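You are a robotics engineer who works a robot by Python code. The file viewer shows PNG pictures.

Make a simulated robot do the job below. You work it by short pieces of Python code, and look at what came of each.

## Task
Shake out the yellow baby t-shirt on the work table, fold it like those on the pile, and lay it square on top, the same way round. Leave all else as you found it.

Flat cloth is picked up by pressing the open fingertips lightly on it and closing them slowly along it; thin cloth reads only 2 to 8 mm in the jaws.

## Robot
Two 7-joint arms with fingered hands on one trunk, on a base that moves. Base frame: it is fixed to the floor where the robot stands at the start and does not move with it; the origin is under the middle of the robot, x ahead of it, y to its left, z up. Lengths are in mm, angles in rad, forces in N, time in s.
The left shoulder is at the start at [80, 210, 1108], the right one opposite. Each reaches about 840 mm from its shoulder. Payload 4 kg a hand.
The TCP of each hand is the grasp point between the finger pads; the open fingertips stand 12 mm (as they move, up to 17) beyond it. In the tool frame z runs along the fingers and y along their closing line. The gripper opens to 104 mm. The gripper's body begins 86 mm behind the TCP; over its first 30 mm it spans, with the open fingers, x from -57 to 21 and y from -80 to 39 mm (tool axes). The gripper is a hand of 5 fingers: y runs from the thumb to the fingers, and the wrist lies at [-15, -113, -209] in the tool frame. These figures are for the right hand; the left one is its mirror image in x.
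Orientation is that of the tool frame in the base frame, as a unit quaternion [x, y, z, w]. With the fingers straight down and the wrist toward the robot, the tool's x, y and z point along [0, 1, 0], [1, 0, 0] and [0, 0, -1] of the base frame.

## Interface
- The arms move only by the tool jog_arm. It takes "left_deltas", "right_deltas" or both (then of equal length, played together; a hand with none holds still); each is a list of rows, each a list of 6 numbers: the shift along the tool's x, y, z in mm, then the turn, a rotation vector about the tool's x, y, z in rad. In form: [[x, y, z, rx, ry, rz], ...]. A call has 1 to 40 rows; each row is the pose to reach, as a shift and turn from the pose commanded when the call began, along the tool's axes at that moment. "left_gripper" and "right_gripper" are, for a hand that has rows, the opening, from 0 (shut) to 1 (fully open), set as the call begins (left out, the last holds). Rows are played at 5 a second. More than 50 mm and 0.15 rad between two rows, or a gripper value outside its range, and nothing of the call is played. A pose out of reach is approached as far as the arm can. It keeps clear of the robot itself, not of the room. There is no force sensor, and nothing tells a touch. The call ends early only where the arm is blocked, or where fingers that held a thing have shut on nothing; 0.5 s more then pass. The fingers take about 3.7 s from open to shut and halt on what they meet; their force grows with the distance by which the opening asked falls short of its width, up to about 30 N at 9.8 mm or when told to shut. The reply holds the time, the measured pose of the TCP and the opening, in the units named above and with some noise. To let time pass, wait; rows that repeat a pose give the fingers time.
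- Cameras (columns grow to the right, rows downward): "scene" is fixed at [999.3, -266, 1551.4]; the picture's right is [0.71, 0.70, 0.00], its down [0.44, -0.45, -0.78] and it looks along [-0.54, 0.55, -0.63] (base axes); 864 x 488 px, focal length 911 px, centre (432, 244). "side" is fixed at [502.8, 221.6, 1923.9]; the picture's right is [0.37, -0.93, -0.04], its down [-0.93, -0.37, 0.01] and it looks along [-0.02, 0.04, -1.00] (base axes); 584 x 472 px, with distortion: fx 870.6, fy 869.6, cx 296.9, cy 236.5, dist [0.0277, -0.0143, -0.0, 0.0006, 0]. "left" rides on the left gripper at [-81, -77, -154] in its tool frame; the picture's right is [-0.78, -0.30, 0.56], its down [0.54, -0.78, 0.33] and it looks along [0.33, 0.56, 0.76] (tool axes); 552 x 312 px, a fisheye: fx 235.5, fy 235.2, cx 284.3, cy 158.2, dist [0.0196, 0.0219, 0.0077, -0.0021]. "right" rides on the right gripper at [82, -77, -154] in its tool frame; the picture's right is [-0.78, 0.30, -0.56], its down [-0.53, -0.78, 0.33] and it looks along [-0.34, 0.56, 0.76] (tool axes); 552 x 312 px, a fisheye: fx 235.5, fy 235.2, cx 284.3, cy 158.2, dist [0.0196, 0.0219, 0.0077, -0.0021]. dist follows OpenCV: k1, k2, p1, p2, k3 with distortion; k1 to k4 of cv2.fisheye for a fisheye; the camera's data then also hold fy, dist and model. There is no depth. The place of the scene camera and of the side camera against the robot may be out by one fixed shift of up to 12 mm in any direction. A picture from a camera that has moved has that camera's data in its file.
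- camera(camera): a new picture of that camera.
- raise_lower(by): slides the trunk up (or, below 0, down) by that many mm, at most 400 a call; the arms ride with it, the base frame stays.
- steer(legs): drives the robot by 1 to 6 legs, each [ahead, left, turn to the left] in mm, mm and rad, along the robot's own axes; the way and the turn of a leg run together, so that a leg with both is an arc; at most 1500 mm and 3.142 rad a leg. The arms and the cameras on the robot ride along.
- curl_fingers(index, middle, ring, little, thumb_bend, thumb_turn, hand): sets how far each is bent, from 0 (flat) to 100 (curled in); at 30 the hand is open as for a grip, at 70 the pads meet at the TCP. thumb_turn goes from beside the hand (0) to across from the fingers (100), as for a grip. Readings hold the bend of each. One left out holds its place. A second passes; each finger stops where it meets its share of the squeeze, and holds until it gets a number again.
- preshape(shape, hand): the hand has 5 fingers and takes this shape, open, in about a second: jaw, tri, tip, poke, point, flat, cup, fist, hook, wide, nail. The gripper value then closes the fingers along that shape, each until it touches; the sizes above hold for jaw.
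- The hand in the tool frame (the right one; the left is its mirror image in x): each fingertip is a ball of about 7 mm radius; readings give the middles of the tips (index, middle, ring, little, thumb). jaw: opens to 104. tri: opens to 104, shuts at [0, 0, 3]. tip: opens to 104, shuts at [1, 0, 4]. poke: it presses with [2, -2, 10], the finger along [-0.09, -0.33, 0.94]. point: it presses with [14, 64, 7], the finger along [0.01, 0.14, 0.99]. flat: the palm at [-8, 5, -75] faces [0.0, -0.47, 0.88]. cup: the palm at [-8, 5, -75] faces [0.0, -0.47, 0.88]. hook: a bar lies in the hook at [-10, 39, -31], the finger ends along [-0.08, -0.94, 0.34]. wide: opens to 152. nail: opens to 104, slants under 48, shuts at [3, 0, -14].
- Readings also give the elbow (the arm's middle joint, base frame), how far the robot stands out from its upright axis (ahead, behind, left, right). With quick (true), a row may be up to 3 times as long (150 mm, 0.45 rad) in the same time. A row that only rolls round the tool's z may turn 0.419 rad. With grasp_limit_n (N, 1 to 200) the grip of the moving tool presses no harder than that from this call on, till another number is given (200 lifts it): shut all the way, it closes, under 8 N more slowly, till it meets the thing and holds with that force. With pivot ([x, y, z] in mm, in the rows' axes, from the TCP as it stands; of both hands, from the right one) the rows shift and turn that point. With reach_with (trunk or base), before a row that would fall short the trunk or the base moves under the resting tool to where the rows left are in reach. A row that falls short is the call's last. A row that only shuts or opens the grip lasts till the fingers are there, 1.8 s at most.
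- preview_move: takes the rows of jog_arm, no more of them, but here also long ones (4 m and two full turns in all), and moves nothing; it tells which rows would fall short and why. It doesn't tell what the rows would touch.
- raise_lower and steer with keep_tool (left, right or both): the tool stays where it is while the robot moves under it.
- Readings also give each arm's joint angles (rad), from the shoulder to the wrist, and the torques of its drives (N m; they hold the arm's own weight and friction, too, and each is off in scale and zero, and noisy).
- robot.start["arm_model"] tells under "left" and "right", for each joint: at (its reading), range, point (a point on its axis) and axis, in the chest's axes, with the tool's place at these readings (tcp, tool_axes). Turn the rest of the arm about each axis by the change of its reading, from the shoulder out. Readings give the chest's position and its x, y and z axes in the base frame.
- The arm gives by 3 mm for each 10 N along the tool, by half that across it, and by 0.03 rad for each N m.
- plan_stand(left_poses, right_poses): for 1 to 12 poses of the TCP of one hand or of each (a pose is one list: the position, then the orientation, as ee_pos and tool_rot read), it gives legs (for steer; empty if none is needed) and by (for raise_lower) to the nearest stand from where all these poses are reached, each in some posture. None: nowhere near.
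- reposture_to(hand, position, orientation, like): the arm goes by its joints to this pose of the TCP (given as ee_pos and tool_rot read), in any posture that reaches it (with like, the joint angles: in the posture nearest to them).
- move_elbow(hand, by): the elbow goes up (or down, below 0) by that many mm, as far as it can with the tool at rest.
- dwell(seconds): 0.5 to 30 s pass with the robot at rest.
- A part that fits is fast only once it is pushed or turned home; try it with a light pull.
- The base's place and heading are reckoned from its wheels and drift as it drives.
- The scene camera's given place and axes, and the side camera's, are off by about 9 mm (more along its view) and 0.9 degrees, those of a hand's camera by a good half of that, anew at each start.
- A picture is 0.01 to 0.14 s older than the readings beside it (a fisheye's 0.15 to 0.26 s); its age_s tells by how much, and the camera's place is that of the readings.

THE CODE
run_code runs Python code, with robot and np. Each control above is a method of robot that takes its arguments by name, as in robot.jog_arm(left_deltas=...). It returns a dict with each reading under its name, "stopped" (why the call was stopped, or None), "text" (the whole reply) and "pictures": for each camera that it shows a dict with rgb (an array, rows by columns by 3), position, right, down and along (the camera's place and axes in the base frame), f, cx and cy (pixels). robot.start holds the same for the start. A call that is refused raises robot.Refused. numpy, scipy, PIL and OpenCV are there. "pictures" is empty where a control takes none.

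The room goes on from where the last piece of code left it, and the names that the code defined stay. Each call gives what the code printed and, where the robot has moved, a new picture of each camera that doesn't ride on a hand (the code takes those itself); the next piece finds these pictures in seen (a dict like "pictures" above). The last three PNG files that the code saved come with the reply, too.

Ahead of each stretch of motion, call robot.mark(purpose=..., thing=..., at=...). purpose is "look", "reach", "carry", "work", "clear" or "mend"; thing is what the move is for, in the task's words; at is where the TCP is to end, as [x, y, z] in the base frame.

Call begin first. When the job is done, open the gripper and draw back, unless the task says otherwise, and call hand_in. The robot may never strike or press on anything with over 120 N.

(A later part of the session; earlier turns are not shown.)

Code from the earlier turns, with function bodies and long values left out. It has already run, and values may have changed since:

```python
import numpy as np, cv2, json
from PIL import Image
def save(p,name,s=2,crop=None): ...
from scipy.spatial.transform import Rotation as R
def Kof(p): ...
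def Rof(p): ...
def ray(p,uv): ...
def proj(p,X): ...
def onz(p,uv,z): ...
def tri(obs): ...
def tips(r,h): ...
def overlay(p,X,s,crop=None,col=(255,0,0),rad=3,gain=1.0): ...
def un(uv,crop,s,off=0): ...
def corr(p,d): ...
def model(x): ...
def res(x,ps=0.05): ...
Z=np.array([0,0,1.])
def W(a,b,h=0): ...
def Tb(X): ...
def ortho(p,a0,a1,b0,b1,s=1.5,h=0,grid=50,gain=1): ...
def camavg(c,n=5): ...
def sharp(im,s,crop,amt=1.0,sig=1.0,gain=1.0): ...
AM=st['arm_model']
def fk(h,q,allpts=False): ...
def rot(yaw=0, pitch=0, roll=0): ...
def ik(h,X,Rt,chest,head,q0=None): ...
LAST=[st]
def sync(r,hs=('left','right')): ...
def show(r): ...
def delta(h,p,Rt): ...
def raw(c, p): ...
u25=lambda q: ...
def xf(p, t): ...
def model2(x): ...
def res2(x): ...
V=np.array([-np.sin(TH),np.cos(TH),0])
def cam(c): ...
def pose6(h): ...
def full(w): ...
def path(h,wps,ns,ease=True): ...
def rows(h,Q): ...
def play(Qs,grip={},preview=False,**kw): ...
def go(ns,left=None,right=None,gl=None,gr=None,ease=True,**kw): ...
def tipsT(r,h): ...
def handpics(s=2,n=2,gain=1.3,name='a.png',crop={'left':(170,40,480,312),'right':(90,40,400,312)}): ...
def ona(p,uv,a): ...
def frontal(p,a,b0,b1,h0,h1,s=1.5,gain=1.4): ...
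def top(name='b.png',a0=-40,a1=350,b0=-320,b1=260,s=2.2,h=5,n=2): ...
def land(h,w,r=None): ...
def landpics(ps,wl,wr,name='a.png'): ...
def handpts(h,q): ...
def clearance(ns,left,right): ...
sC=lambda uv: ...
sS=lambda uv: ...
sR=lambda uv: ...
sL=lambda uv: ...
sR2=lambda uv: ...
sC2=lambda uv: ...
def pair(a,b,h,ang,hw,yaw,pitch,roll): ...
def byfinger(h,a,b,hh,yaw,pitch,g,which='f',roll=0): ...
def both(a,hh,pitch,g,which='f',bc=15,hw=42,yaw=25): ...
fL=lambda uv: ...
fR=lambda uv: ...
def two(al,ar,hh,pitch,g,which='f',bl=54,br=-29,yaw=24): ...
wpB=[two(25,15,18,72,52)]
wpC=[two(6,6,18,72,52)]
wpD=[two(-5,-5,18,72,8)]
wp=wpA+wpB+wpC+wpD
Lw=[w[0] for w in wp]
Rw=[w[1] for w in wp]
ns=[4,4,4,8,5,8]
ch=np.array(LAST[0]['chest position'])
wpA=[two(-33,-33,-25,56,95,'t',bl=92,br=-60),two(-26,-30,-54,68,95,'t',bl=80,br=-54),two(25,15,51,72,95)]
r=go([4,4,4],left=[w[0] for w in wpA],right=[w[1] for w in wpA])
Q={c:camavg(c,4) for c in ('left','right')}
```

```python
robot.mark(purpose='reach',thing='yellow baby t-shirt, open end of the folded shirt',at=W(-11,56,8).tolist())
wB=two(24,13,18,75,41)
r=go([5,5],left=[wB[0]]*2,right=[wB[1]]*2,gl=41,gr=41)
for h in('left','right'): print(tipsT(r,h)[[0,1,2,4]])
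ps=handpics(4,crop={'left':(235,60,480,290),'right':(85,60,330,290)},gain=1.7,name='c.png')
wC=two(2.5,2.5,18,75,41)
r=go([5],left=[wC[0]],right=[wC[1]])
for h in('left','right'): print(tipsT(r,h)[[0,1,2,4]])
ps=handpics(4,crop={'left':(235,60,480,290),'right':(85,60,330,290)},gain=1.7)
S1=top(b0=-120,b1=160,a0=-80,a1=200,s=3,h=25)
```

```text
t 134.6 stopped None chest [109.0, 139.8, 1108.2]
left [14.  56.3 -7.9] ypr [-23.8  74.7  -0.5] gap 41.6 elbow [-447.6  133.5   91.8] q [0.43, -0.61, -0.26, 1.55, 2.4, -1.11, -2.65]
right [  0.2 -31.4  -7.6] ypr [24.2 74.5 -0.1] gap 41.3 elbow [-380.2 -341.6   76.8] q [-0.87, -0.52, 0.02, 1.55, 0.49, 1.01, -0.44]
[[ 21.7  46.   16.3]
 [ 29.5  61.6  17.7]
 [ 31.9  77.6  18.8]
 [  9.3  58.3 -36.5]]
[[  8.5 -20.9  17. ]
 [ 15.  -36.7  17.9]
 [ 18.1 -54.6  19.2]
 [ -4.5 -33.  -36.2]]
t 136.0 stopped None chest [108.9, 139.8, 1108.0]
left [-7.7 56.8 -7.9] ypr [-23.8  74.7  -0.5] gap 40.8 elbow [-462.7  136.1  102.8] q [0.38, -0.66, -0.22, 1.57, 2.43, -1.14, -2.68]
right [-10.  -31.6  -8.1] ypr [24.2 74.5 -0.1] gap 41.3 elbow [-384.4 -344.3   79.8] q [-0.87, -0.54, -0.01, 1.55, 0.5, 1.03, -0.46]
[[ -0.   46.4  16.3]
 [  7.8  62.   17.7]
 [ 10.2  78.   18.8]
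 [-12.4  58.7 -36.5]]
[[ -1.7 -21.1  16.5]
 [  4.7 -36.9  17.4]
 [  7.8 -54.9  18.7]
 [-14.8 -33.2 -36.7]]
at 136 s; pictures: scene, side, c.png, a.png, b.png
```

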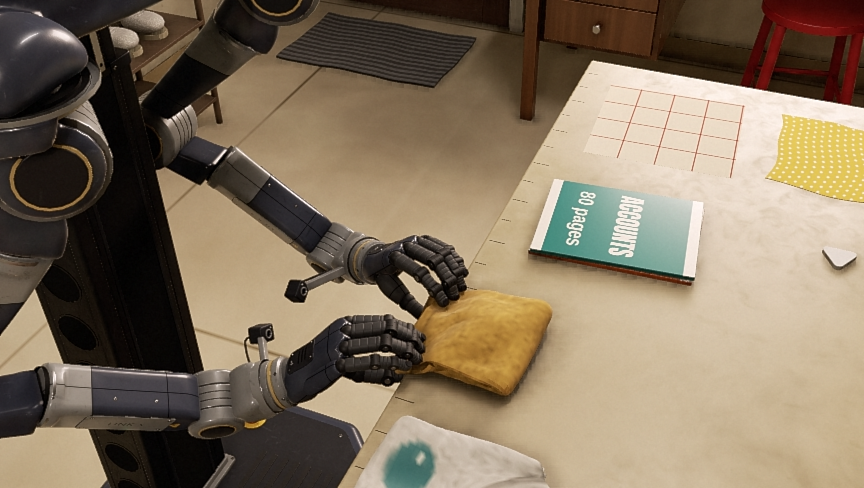

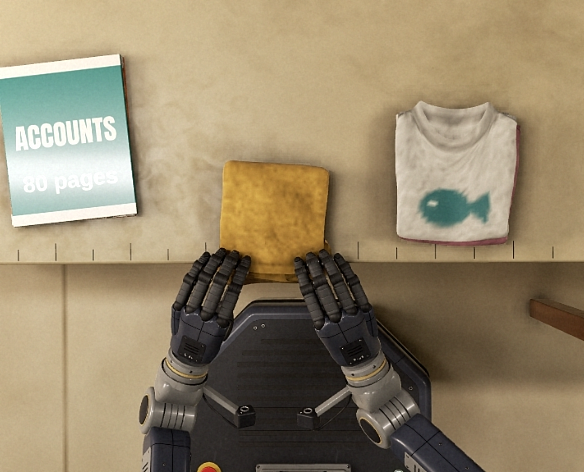

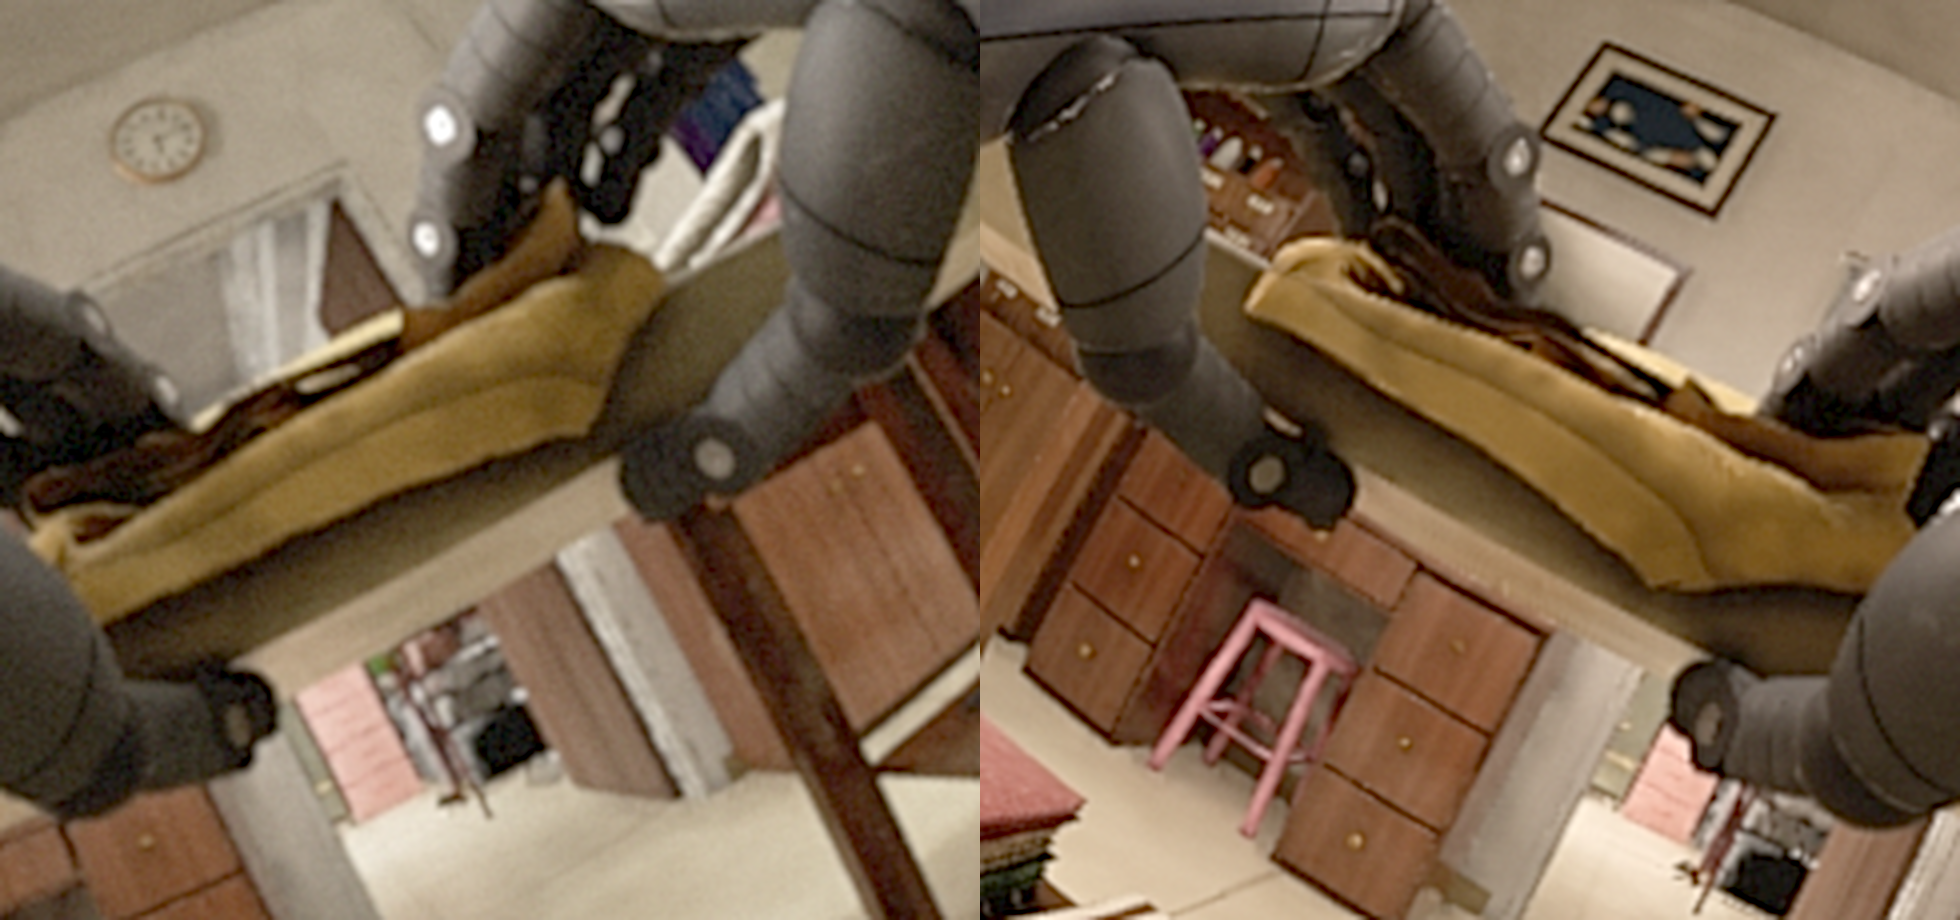

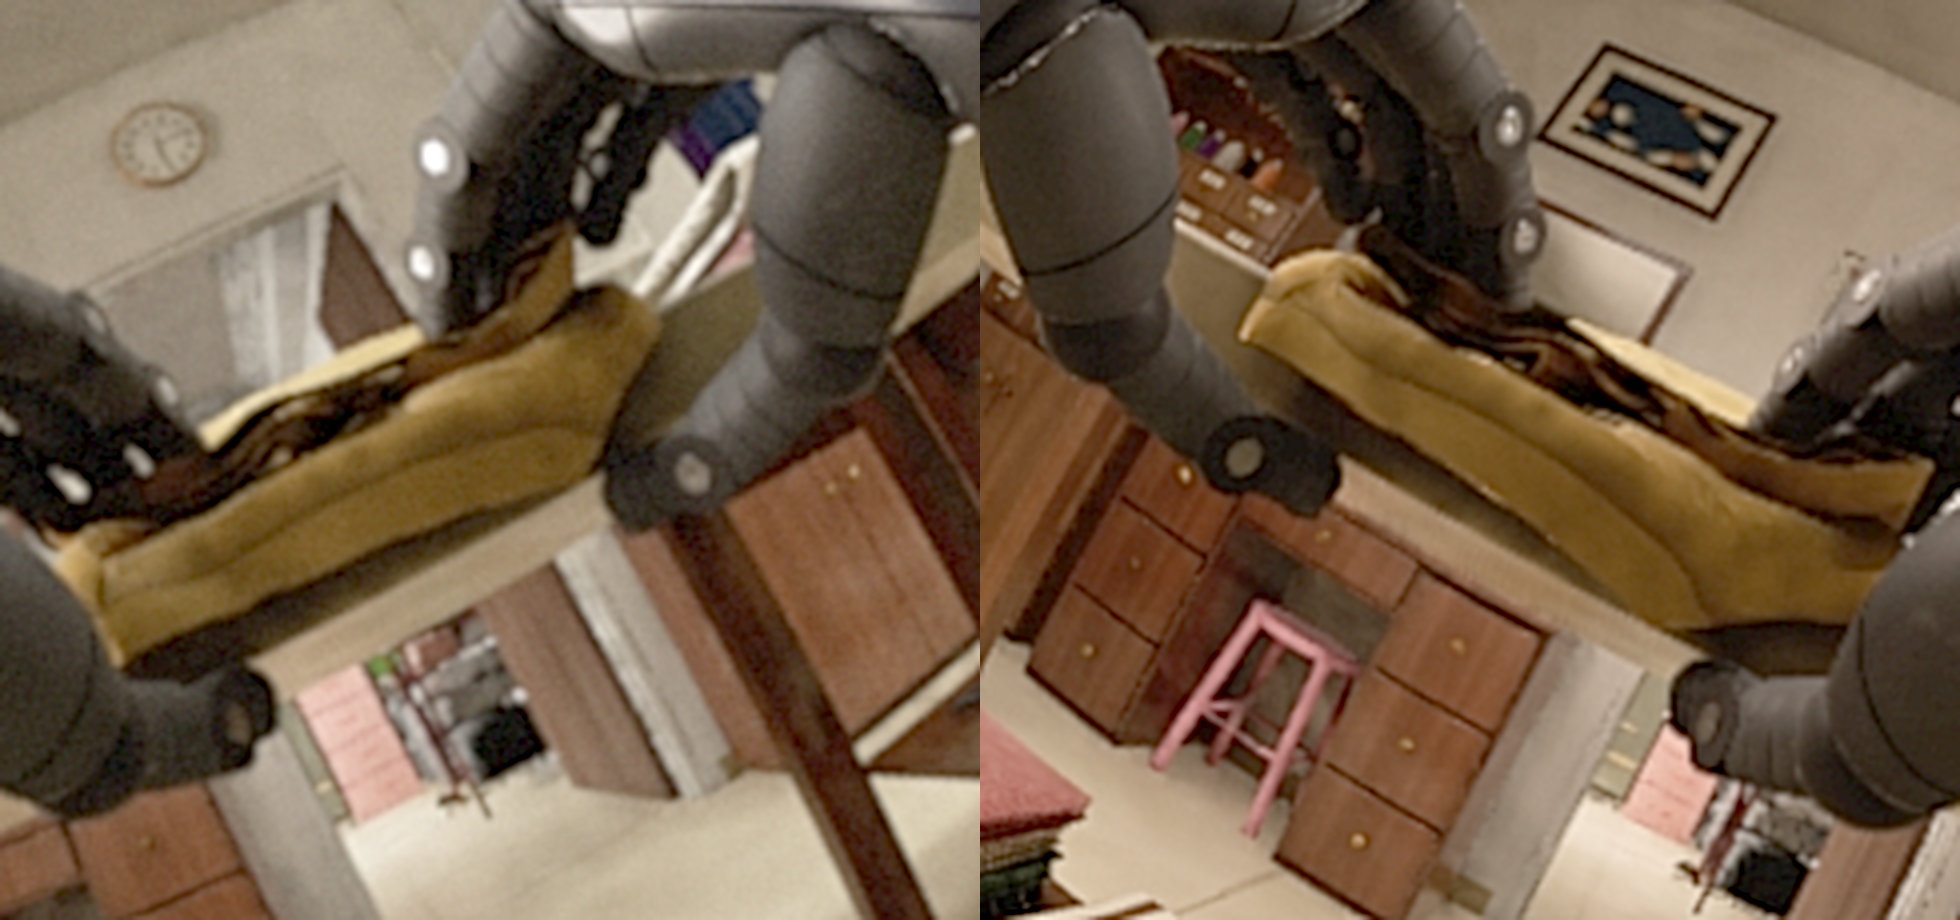

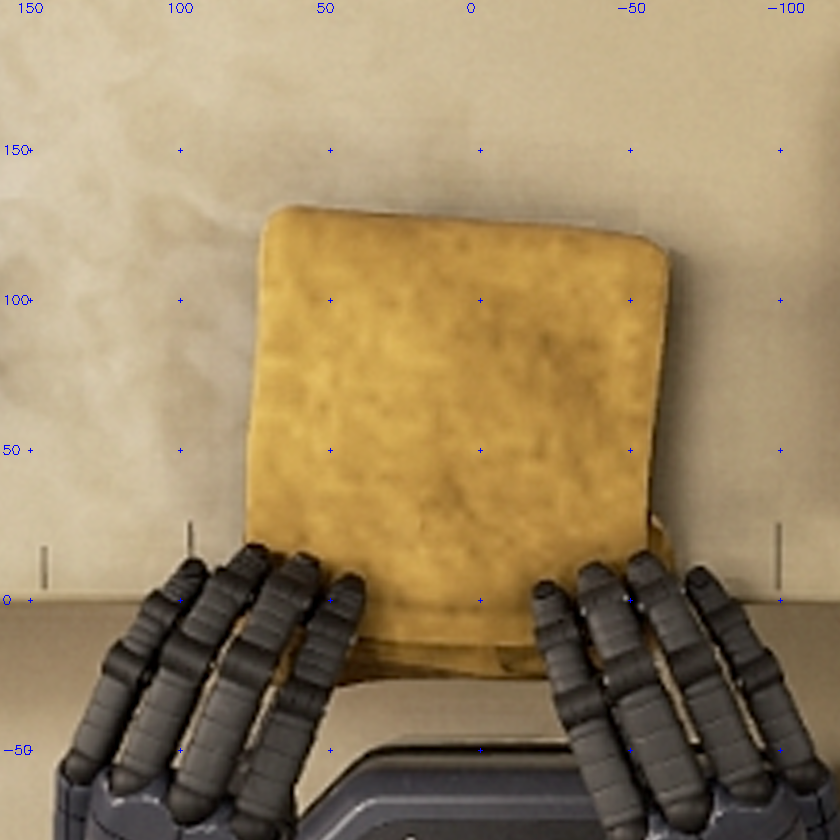

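```python
wD1=two(-11.5,-11.5,-17,68,22,'t',bl=58,br=-33);wD=two(-10.5,-10.5,-0.5,61,4,'t',bl=57,br=-32)
print(np.round(wD1,1),np.round(wD,1))
c=clearance([3,4],[wD1[0],wD[0]],[wD1[1],wD[1]]);print(c);assert c.min()>8
r=go([3,4,2],left=[wD1[0],wD[0],wD[0]],right=[wD1[1],wD[1],wD[1]],gl=0,gr=0,ease=False,grasp_limit_n=12)
for h in('left','right'): print(tipsT(r,h)[[0,1,2,4]],r[h+'_bend'])
ps=handpics(4,crop={'left':(235,60,480,290),'right':(85,60,330,290)},gain=1.7)
S1=top(b0=-120,b1=160,a0=-80,a1=200,s=3,h=25)
```

```text
[[ -7.3  56.1   1.1 -24.   68.    0. ]
 [ -7.3 -31.1   1.1  24.   68.    0. ]] [[ -8.3  56.    9.  -24.   61.    0. ]
 [ -8.3 -31.    9.   24.   61.    0. ]]
[22. 23. 24. 25. 25. 25. 25. 25.]
t 138.3 stopped None chest [108.4, 139.3, 1108.1]
left [-7.9 56.4 12.6] ypr [-24.2  61.2  -0.1] gap 1.1 elbow [-494.6  145.2  130.8] q [0.29, -0.8, -0.21, 1.88, 2.24, -0.78, -2.49]
right [-10.3 -31.2  10.8] ypr [24.3 60.9 -0.3] gap 0.0 elbow [-421.  -347.3  102.8] q [-0.73, -0.66, -0.07, 1.86, 0.64, 0.63, -0.64]
[[ -5.6  49.4  12.5]
 [  2.8  64.5  15.2]
 [  4.   81.1  12.3]
 [-13.4  58.6  -2.3]] [70.0, 70.0, 71.0, 72.0, 63.0, 100.0]
[[ -5.7 -22.5  14.4]
 [  1.2 -38.   15.7]
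 [  2.6 -55.7  12. ]
 [-11.3 -31.7   0.1]] [66.0, 68.0, 71.0, 72.0, 70.0, 100.0]
at 138 s; pictures: scene, side, a.png, b.png
```

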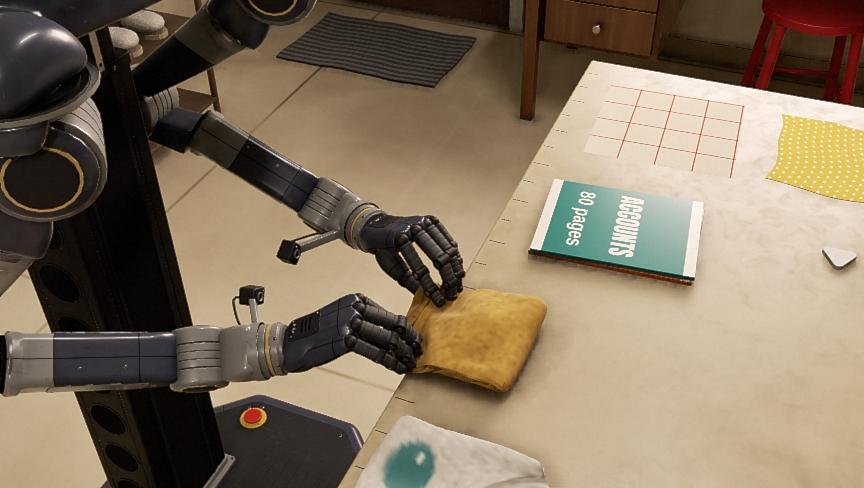

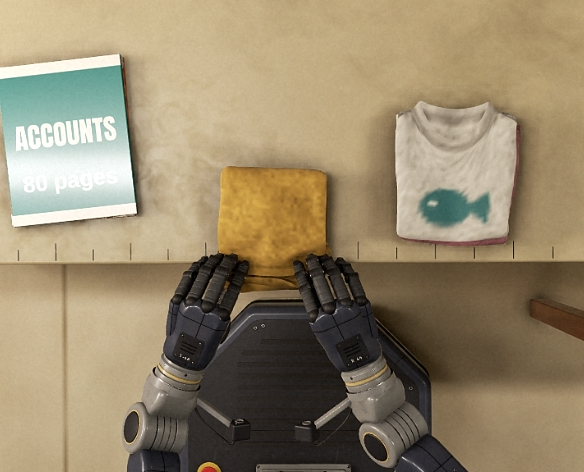

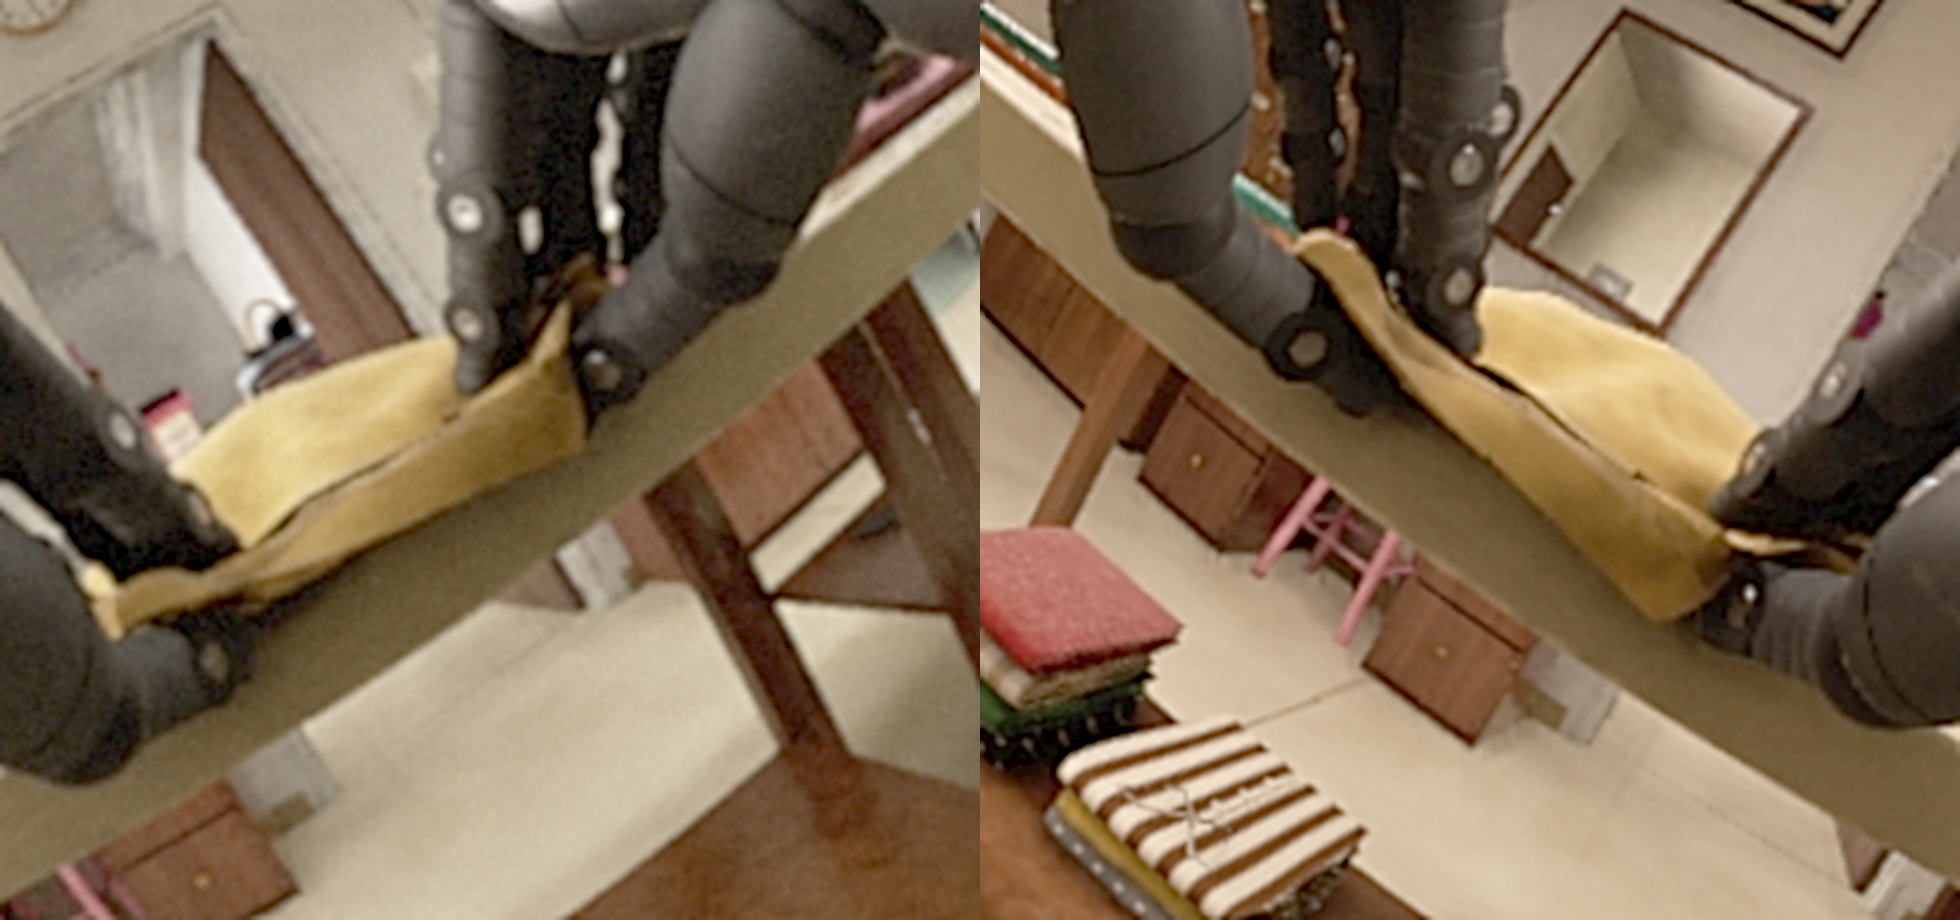

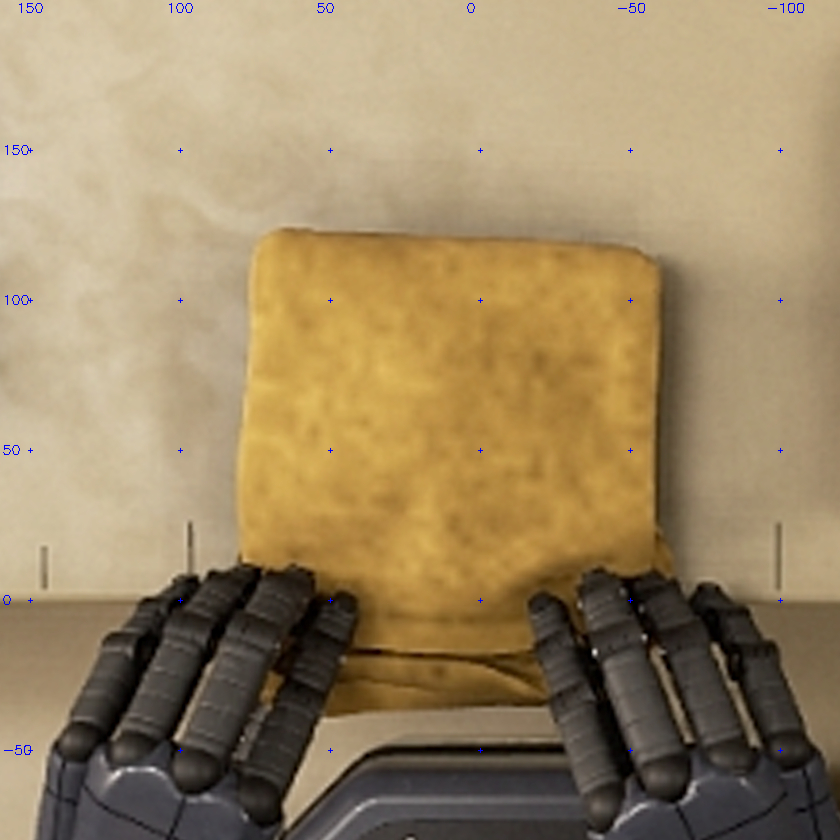

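```python
print(pose6('left'),pose6('right'))
```

```text
[ -8.3  56.    9.  -24.   61.    0. ] [ -8.3 -31.    9.   24.   61.    0. ]
at 138 s; pictures: none, as the robot has not moved
```

```python
ps=handpics(2,crop={'left':(200,0,530,312),'right':(40,0,370,312)})
p=top('b.png',a0=-120,a1=300,b0=-340,b1=200,s=2.0,h=10)
Image.fromarray(camavg('scene',2)['rgb'].astype(np.uint8)).resize((1296,732),Image.LANCZOS).save('c.png')
print(LAST[0]['text'][:2500])
```

```text
clock: 138.3
left_ee_pos: [410.0, 320.4, 793.8]
left_tool_rot: [0.625, 0.592, 0.35, 0.37]
left_finger_gap: 1.1
left_shape: jaw
left_bend: [70.0, 70.0, 71.0, 72.0, 63.0, 100.0]
left_fingertips: [[-5.4, 2.3, 4.4], [11.8, 5.4, 4.4], [27.4, 0.1, 0.8], [42.7, 1.3, -12.4], [-0.2, -15.9, 2.0]]
left_joint angles: [0.288, -0.796, -0.208, 1.883, 2.244, -0.775, -2.494]
left_joint torques: [0.24, -7.19, -0.06, 2.63, -0.07, 0.28, -0.07]
left_elbow: [-76.0, 228.0, 912.0]
right_ee_pos: [439.3, 237.8, 792.0]
right_tool_rot: [0.328, 0.797, 0.468, 0.194]
right_finger_gap: 0.0
right_shape: jaw
right_bend: [66.0, 68.0, 71.0, 72.0, 70.0, 100.0]
right_fingertips: [[6.1, 6.9, 5.0], [-10.9, 8.0, 4.4], [-27.6, 1.8, 1.0], [-42.8, 0.3, -12.1], [0.0, -9.9, 4.3]]
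right_joint angles: [-0.73, -0.66, -0.072, 1.862, 0.639, 0.632, -0.642]
right_joint torques: [-1.16, -3.57, 0.4, 3.42, -0.37, 0.65, 0.1]
right_elbow: [170.0, -205.0, 884.0]
left joints allow a turn about the tool's z of: [3.316, 0.0]
right joints allow a turn about the tool's z of: [2.269, -1.571]
trunk travel left (down, up): [-484.0, 356.0]
robot x, y, heading: [107.2, 136.8, 0.371]
stands out: [370.0, 270.0, 290.0, 420.0]
chest position: [108.4, 139.3, 1108.1]
chest axes: [[0.9317, 0.3632, 0.0003], [-0.3632, 0.9317, 0.0006], [-0.0001, -0.0006, 1.0]]
at 138 s; pictures: a.png, b.png, c.png
```

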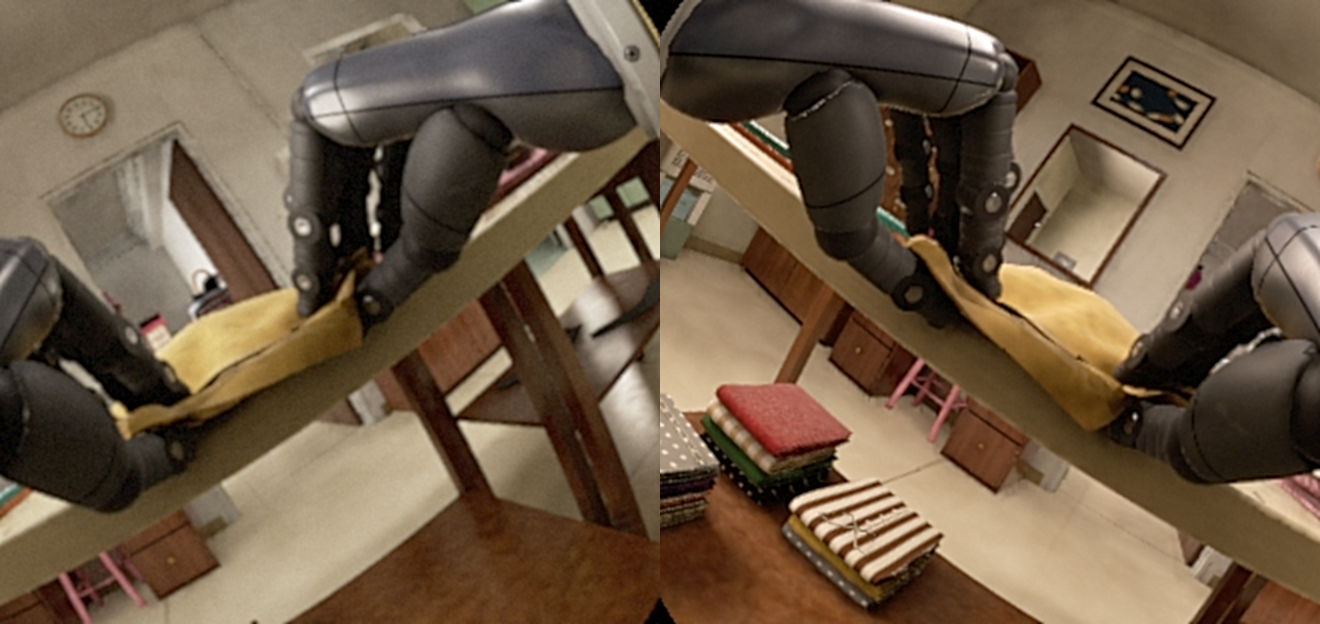

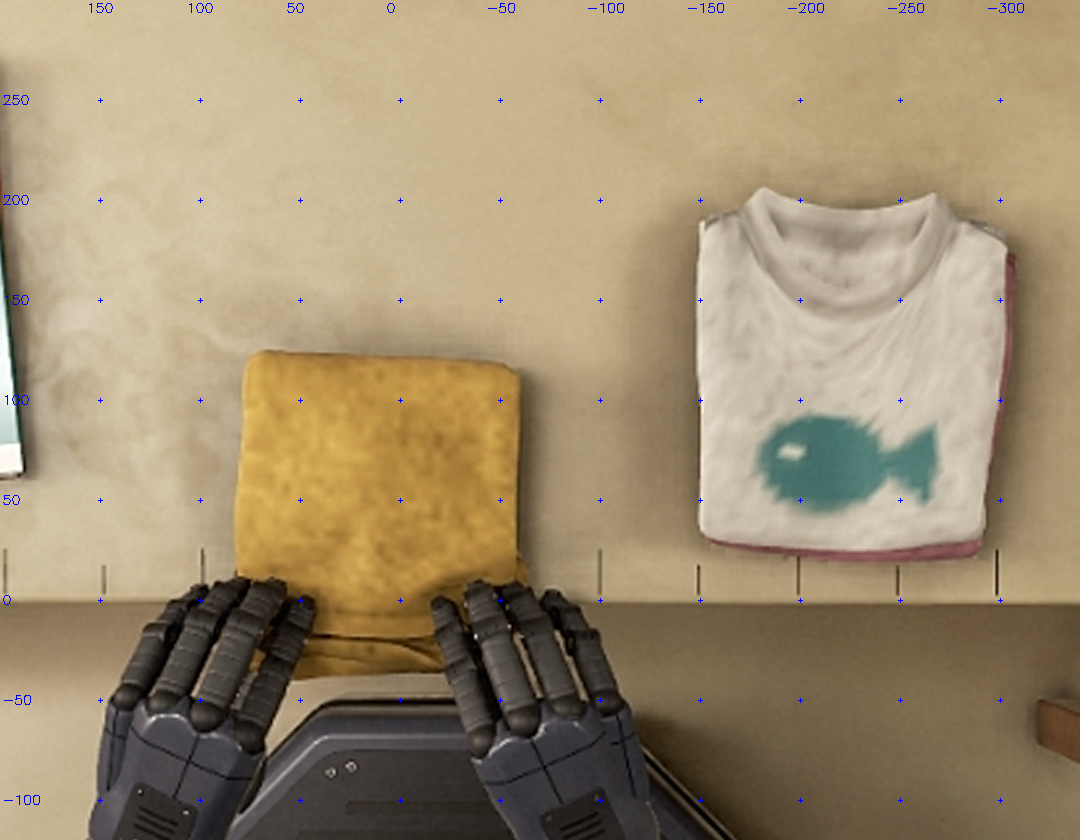

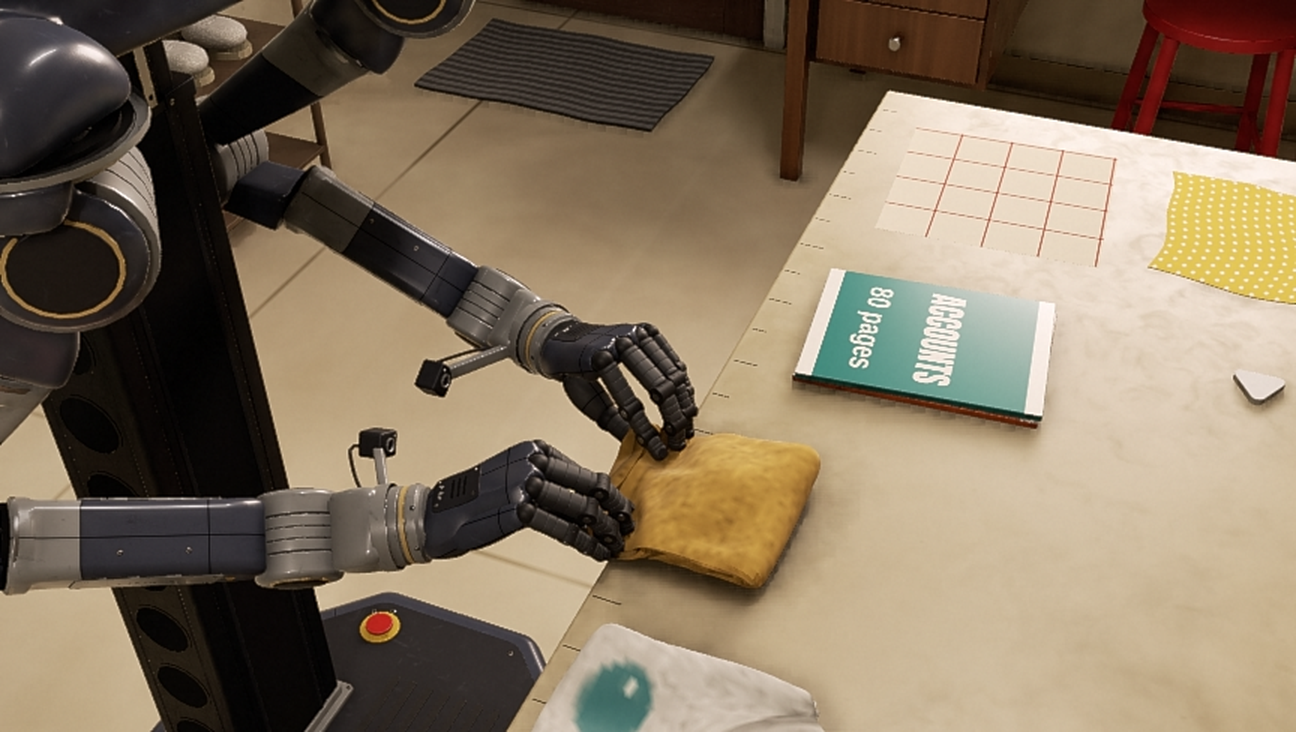

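```python
np.set_printoptions(precision=2,suppress=True,linewidth=160)
print(AM['left']['range'],AM['right']['range'])
r=LAST[0];ch=np.array(r['chest position'])
def LR(wps): 
    P=[pair(*w) for w in wps];return [p[0] for p in P],[p[1] for p in P]
def ikpath(h,Q,ch,q0):
    out=[]
    for q in Q:
        q0,e,m=ik(h,W(*q[:3]),rot(*q[3:]),ch,.371,q0);out.append((q0,e,m))
    return out
for pf in (0,-15,-30,-45):
  for dz in (0,100,200):
    L_,R_=pair(152,-219,62,0,43.5,24,pf,10)
    s=''
    for h,w in (('left',L_),('right',R_)):
        q,e,m=ik(h,W(*w[:3]),rot(*w[3:]),ch+[0,0,dz],.371)
        s+=' %s %s e%.1f m%.2f'%(h,np.round(q,2),e,m)
    print(pf,dz,s)
wps=[(-9,12.5,30,0,43.5,24,59,0),(20,5,120,0,43.5,24,38,5),(35,-30,200,0,43.5,24,18,10),(30,-219,205,0,43.5,24,8,10),(30,-219,175,0,43.5,24,5,10),(105,-219,140,0,43.5,24,-12,10),(152,-219,65,0,43.5,24,-20,10)]
Lw,Rw=LR(wps);ns=[3,6,6,8,3,6,6]
print(clearance(ns,Lw,Rw))
go(ns,left=Lw,right=Rw,preview=True)
for h,w in (('left',Lw),('right',Rw)):
    for q,e,m in ikpath(h,path(h,w,ns),ch,np.array(r[h+'_joint angles']))[::2]: print(h,np.round(q,2),round(e,1),round(m,2))
```

```text
[[-1.8675, 1.8675], [-1.15192, 2.16421], [-2.56563, 2.56563], [0.03491, 2.56563], [-2.86234, 2.86234], [-2.00713, 2.00713], [-3.00197, 3.00197]] [[-1.8675, 1.8675], [-1.15192, 2.16421], [-2.56563, 2.56563], [0.03491, 2.56563], [-2.86234, 2.86234], [-2.00713, 2.00713], [-3.00197, 3.00197]]
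0 0  left [-0.07  1.18 -1.27  1.3   0.71 -1.19  0.96] e0.0 m0.81 right [-0.43  1.54  1.77  1.65 -0.9  -1.6  -1.64] e0.0 m0.41
0 100  left [-0.17  0.84 -1.02  1.17  0.4  -1.07  0.78] e0.0 m0.94 right [ 1.1   0.6  -1.05  1.53  0.92 -1.28 -0.36] e0.0 m0.72
0 200  left [-0.39  0.64 -0.64  0.92  0.17 -0.82  0.6 ] e0.0 m0.88 right [ 0.84  0.36 -0.63  1.3   0.75 -1.18 -0.7 ] e0.0 m0.83
-15 0  left [-0.18  1.33 -1.3   1.01  1.07 -1.28  0.81] e0.0 m0.73 right [-0.45  1.56  1.7   1.49 -1.17 -1.54 -1.41] e0.0 m0.46
-15 100  left [-0.23  1.09 -1.18  0.9   0.85 -1.15  0.73] e0.0 m0.86 right [-0.44  1.27  1.73  1.39 -0.9  -1.46 -1.4 ] e0.0 m0.54
-15 200  left [-0.4   0.91 -0.88  0.63  0.62 -0.96  0.56] e0.0 m0.60 right [-0.39  0.82  1.4   1.18 -0.39 -1.42 -1.17] e0.0 m0.59
-30 0  left [-0.36  1.42 -1.26  0.58  1.29 -1.43  0.58] e0.0 m0.55 right [-0.42  1.56  1.67  1.26 -1.43 -1.56 -1.16] e0.0 m0.45
-30 100  left [-0.45  1.23 -1.09  0.43  1.08 -1.28  0.48] e0.0 m0.39 right [-0.4   1.31  1.68  1.16 -1.2  -1.46 -1.14] e0.0 m0.55
-30 200  left [-0.63  1.16 -0.67  0.03  0.78 -1.02  0.27] e7.7 m0.00 right [-0.33  1.    1.5   0.95 -0.88 -1.37 -1.03] e0.0 m0.64
-45 0  left [-0.6   1.49 -0.86  0.03  1.02 -1.58  0.33] e18.5 m0.00 right [-0.35  1.54  1.68  0.97 -1.65 -1.65 -0.92] e0.0 m0.36
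-45 100  left [-0.6   1.34 -0.89  0.03  1.05 -1.4   0.3 ] e29.8 m0.00 right [-0.31  1.3   1.64  0.85 -1.44 -1.54 -0.87] e0.0 m0.47
-45 200  left [-0.61  1.18 -0.97  0.03  1.12 -1.2   0.29] e53.2 m0.00 right [-0.18  1.06  1.4   0.57 -1.16 -1.42 -0.72] e0.0 m0.53
[ 25.  25.  25.  25.  26.  29.  33.  37.  40.  41.  43.  44.  43.  42.  42.  39.  36.  32.  30.  27.  25.  22.  20.  18.  15.  13.  10.   6.  -1. -10. -19.
 -27. -33. -38. -43. -47. -51. -53. -53.]
left max step 33 0.077
right max step 33 0.077
left hand would fall short: row 10, 11, 12, 13, 14, 15, 16, 17, 18, 19, 20, 21, 22, 23, 24, 25, 26, 27, 28, 29, 30, 31, 32, 33, 34, 35, 36, 37, 38 (row 10: joint 1, 5 at its end (1 is at the shoulder); short by 7.0 mm and 0.035 rad; another posture of the arm reaches the last pose; with reach_with the robot looks for a place from which the rows are in reach)
left fingertips at the last pose, as now bent (base frame): [[643.0, 156.0, 842.0], [646.0, 173.0, 838.0], [643.0, 189.0, 841.0], [648.0, 206.0, 849.0], [627.0, 163.0, 848.0]]
right fingertips at the last pose, as now bent (base frame): [[671.0, 90.0, 841.0], [683.0, 77.0, 837.0], [691.0, 61.0, 841.0], [706.0, 51.0, 851.0], [665.0, 75.0, 847.0]]
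left [ 0.66 -0.87 -0.25  1.9   1.91 -1.01 -2.3 ] 0.0 0.29
left [ 0.58 -0.89 -0.26  1.98  1.9  -0.91 -2.26] 0.0 0.27
left [ 0.32 -0.85 -0.25  2.14  1.82 -0.6  -2.07] 0.0 0.3
left [-0.39 -0.67 -0.    2.33  0.36 -0.22 -0.32] 0.0 0.24
left [-0.34 -0.43  0.02  2.46  0.24 -0.73 -0.14] 0.0 0.11
left [-0.47 -0.05  0.16  2.5   0.21 -1.27 -0.02] 0.0 0.07
left [ 0.87  1.26 -1.46  2.44  0.58 -1.24  1.15] 0.0 0.13
left [ 0.74  1.42 -1.33  2.35  0.82 -1.3   1.22] 0.0 0.21
left [ 0.53  1.5  -1.32  2.25  0.85 -1.38  1.32] 0.0 0.32
left [ 0.25  1.56 -1.34  2.08  0.86 -1.45  1.42] 0.0 0.49
left [ 0.03  1.58 -1.35  1.89  0.86 -1.49  1.44] 0.0 0.52
left [-0.07  1.59 -1.35  1.78  0.88 -1.49  1.43] 0.0 0.52
left [-0.06  1.56 -1.38  1.77  0.88 -1.47  1.43] 0.0 0.54
left [-0.06  1.53 -1.4   1.73  0.91 -1.44  1.4 ] 0.0 0.57
left [-0.06  1.52 -1.37  1.57  1.02 -1.41  1.26] 0.0 0.6
left [-0.09  1.51 -1.35  1.36  1.13 -1.39  1.09] 0.0 0.62
left [-0.13  1.48 -1.34  1.21  1.18 -1.38  0.97] 0.0 0.63
left [-0.17  1.43 -1.33  1.05  1.19 -1.35  0.86] 0.0 0.65
left [-0.21  1.38 -1.31  0.93  1.18 -1.33  0.77] 0.0 0.67
right [-0.7  -0.65 -0.08  1.87  0.63  0.6  -0.64] 0.0 0.5
right [-0.71 -0.67 -0.08  1.96  0.74  0.53 -0.76] 0.0 0.48
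right [-0.62 -0.69 -0.09  2.12  0.99  0.31 -1.03] 0.0 0.45
right [-0.57 -0.6  -0.04  2.31 -0.53 -0.29  0.54] 0.0 0.26
right [-0.44 -0.38 -0.04  2.44  0.02 -0.74  0.04] 0.0 0.13
right [-0.42 -0.04  0.06  2.49  0.15 -1.28  0.01] 0.0 0.07
right [ 0.96  1.24 -1.45  2.46  0.63 -1.21  1.07] 0.0 0.11
right [ 0.99  1.35 -1.29  2.4   0.94 -1.22  1.  ] 0.0 0.17
right [ 1.15  1.32 -1.2   2.37  1.16 -1.23  0.79] 0.0 0.19
right [ 1.34  1.19 -1.08  2.3   1.37 -1.34  0.45] 0.0 0.26
right [ 1.44  1.11 -0.97  2.2   1.5  -1.47  0.21] 0.0 0.37
right [ 1.48  1.13 -0.95  2.13  1.56 -1.51  0.13] 0.0 0.39
right [ 1.49  1.11 -1.02  2.13  1.52 -1.5   0.11] 0.0 0.38
right [ 1.49  1.14 -1.11  2.1   1.5  -1.46  0.12] 0.0 0.38
right [ 1.39  1.32 -1.22  1.97  1.54 -1.38  0.17] 0.0 0.48
right [ 1.23  1.43 -1.3   1.79  1.57 -1.37  0.18] 0.0 0.63
right [ 1.13  1.45 -1.36  1.66  1.57 -1.37  0.17] 0.0 0.63
right [ 1.04  1.42 -1.42  1.54  1.53 -1.36  0.13] 0.0 0.64
right [ 0.98  1.38 -1.45  1.44  1.5  -1.35  0.1 ] 0.0 0.65
at 138 s; pictures: scene, side
```

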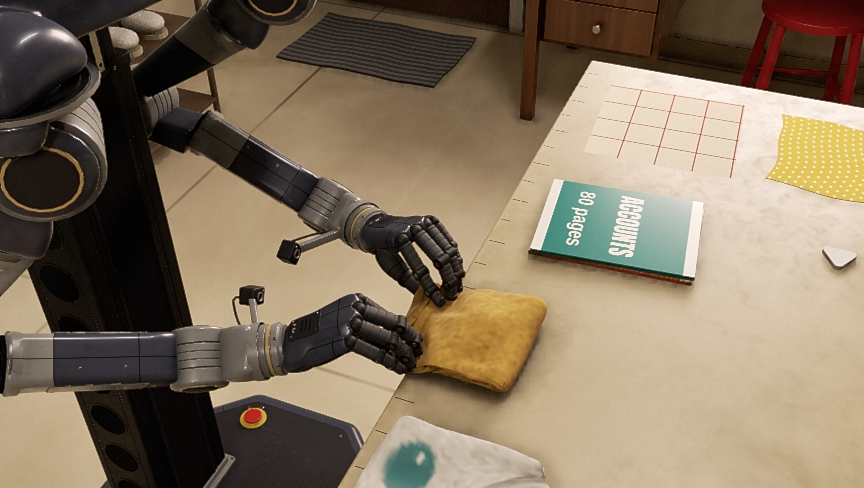

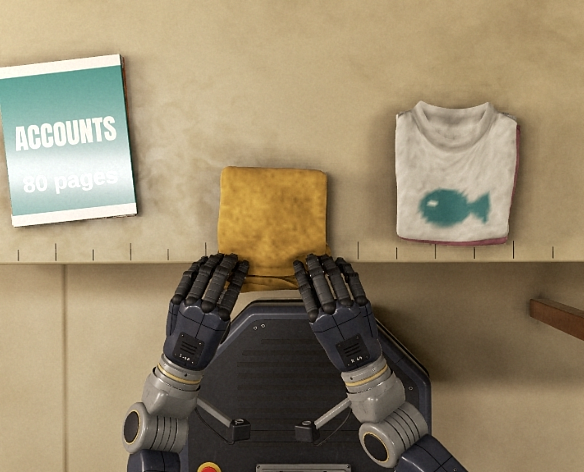

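```python
R0={'left':rot(-24,61,0),'right':rot(24,61,0)}
def eul(Rm): return (rot().inv()*Rm).as_euler('ZXY',degrees=True)*[-1,-1,1]
def rig(a,b,h,phi,ang=0,hw=43.5,ex=0,tilt=0):
    # both hands turned as one body by phi about the line through the two pinches (phi>0: fingers swing down / toward the robot); ex = extra splay
    out=[]
    for hd,sg in(('left',1),('right',-1)):
        Rz=R.from_rotvec(Z*np.radians(ang))
        Rm=Rz*R.from_rotvec(V*np.radians(phi))*R0[hd]*R.from_rotvec([0,-sg*np.radians(ex),0])
        t=np.array([-np.sin(np.radians(ang)),np.cos(np.radians(ang))])*hw*sg
        out.append((a+t[0],b+t[1],h+sg*tilt,*eul(Rm)))
    return out
def RG(wps):
    P=[rig(*w) for w in wps];return [p[0] for p in P],[p[1] for p in P]
for ph in (0,30,60,80,90): print(ph,np.round(rig(0,0,0,ph),1).tolist())
def prev(ns,Lw,Rw):
    args={h+'_deltas':rows(h,path(h,w,ns)) for h,w in(('left',Lw),('right',Rw))}
    t=robot.preview_move(**args)['text']
    return [l[:230] for l in t.split('\n') if 'fingertips' not in l]
print(Tb(r['left_elbow']),Tb(r['right_elbow']))
for name,wps,ns in [
 ('A',[(-9,12.5,28,2),(50,12.5,105,30),(90,12,170,52),(40,-219,195,58),(30,-219,172,60),(105,-219,140,72),(152,-219,65,80)],[3,6,6,8,3,6,6]),
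 ('B',[(-9,12.5,28,2),(20,25,90,35),(60,25,160,55),(40,-219,195,58),(30,-219,172,60),(105,-219,140,72),(152,-219,65,80)],[3,6,6,8,3,6,6]),
 ('C',[(-9,12.5,28,2),(70,12.5,110,20),(120,12,170,45),(40,-219,195,58),(30,-219,172,60),(105,-219,140,72),(152,-219,65,80)],[3,6,6,8,3,6,6]),
 ]:
    Lw,Rw=RG(wps);print(name,clearance(ns,Lw,Rw).min(),prev(ns,Lw,Rw))
```

```text
0 [[0.0, 43.5, 0.0, -24.0, 61.0, 0.0], [0.0, -43.5, 0.0, 24.0, 61.0, 0.0]]
30 [[0.0, 43.5, 0.0, -13.5, 32.4, -13.9], [0.0, -43.5, 0.0, 13.5, 32.4, 13.9]]
60 [[0.0, 43.5, 0.0, -11.4, 3.1, -20.7], [0.0, -43.5, 0.0, 11.4, 3.1, 20.7]]
80 [[0.0, 43.5, 0.0, -11.9, -16.5, -24.7], [0.0, -43.5, 0.0, 11.9, -16.5, 24.7]]
90 [[0.0, 43.5, 0.0, -12.7, -26.3, -27.0], [0.0, -43.5, 0.0, 12.7, -26.3, 27.0]]
[-494.55  145.22  130.82] [-421.   -347.31  102.82]
A 24.0 ['left hand would fall short: row 10, 11, 12, 13, 14, 15, 16, 17, 18, 19, 20, 21, 22, 23, 24, 25, 26, 27, 28, 29, 30, 31, 32, 33, 34, 35, 36, 37, 38 (row 10: joint 1, 5 at its end (1 is at the shoulder); short by 17.0 mm and 0.087 r']
B 24.0 ['left hand would fall short: row 10, 11, 12, 13, 14, 15, 16, 17, 18, 19, 20, 21, 22, 23, 24, 25, 26, 27, 28, 29, 30, 31, 32, 33, 34, 35, 36, 37, 38 (row 10: joint 1, 5 at its end (1 is at the shoulder); short by 15.0 mm and 0.07 ra']
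C 24.0 ['left hand would fall short: row 11, 12, 13, 14, 15, 16, 17, 18, 19, 20, 21, 22, 23, 24, 25, 26, 27, 28, 29, 30, 31, 32, 33, 34, 35, 36, 37, 38 (row 11: joint 1, 5 at its end (1 is at the shoulder); short by 18.0 mm and 0.087 rad; ']
at 138 s; pictures: scene, side
```

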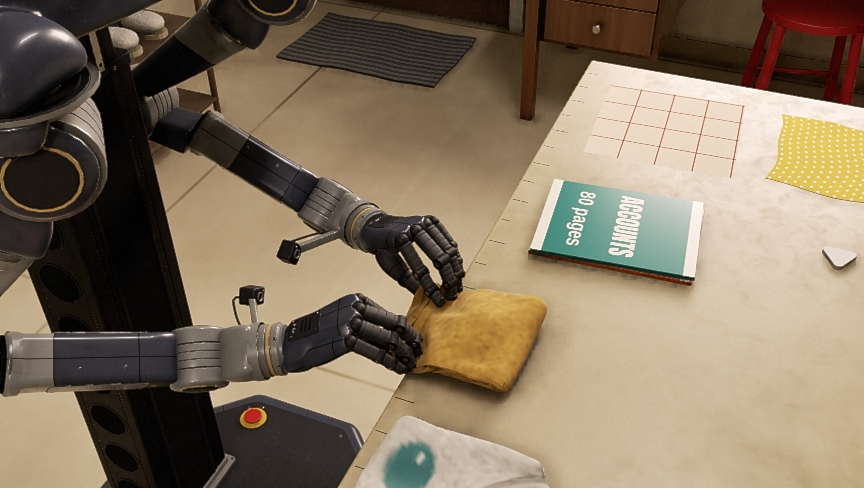

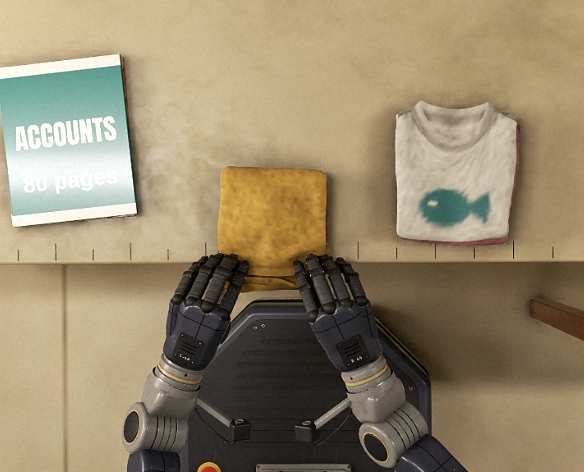

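```python
for k in ('at','point','axis'): print(k,np.round(AM['left'][k],2).tolist())
print(np.round(AM['left']['tcp'],1),np.round(AM['left']['tool_axes'],2))
def jpts(h,q):
    A=AM[h];Rm=np.eye(3);t=np.zeros(3);P=[];AX=[]
    for i in range(7):
        p=np.array(A['point'][i],float);ax=np.array(A['axis'][i],float)
        P.append(Rm@p+t);AX.append(Rm@ax)
        Ri=R.from_rotvec(ax*(q[i]-A['at'][i])).as_matrix()
        t=Rm@(p-Ri@p)+t;Rm=Rm@Ri
    return np.array(P),np.array(AX)
for h in ('left','right'):
    P,AX=jpts(h,np.array(r[h+'_joint angles']));print(h,np.round(P).tolist(),np.round(AX,2).tolist())
```

```text
at [1.59, 0.99, -0.77, 1.84, 1.16, -1.75, -0.18]
point [[78.2, 207.5, 70.7], [78.3, 207.7, 0.7], [76.7, 283.0, -48.6], [59.3, 450.4, -175.7], [119.8, 448.7, -98.5], [255.2, 484.0, 49.9], [297.5, 484.2, -5.9]]
axis [[-0.0, -0.0, 1.0], [1.0, 0.02, 0.0], [0.02, -0.84, 0.55], [0.73, -0.36, -0.58], [-0.66, -0.17, -0.73], [0.14, -0.98, 0.1], [-0.6, -0.0, 0.8]]
[ 369.3  469.7 -159.1] [[ 0.  1.  0.]
 [ 1.  0.  0.]
 [ 0.  0. -1.]]
left [[78.0, 208.0, 71.0], [78.0, 208.0, 1.0], [17.0, 190.0, -62.0], [-141.0, 147.0, -196.0], [-47.0, 157.0, -221.0], [135.0, 169.0, -313.0], [198.0, 140.0, -303.0]] [[-0.0, -0.0, 1.0], [0.28, -0.96, -0.0], [0.68, 0.2, 0.7], [0.14, -0.98, 0.15], [-0.89, -0.06, 0.45], [0.25, 0.76, 0.6], [-0.9, 0.41, -0.14]]
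right [[78.0, -212.0, 70.0], [78.0, -212.0, -0.0], [37.0, -249.0, -71.0], [-69.0, -346.0, -225.0], [-1.0, -277.0, -241.0], [131.0, -140.0, -314.0], [194.0, -112.0, -304.0]] [[0.0, 0.0, -1.0], [0.67, -0.75, -0.0], [-0.46, -0.41, -0.79], [0.71, -0.71, -0.04], [0.65, 0.67, -0.36], [0.4, -0.7, -0.59], [0.91, 0.4, 0.14]]
at 138 s; pictures: none, as the robot has not moved
```

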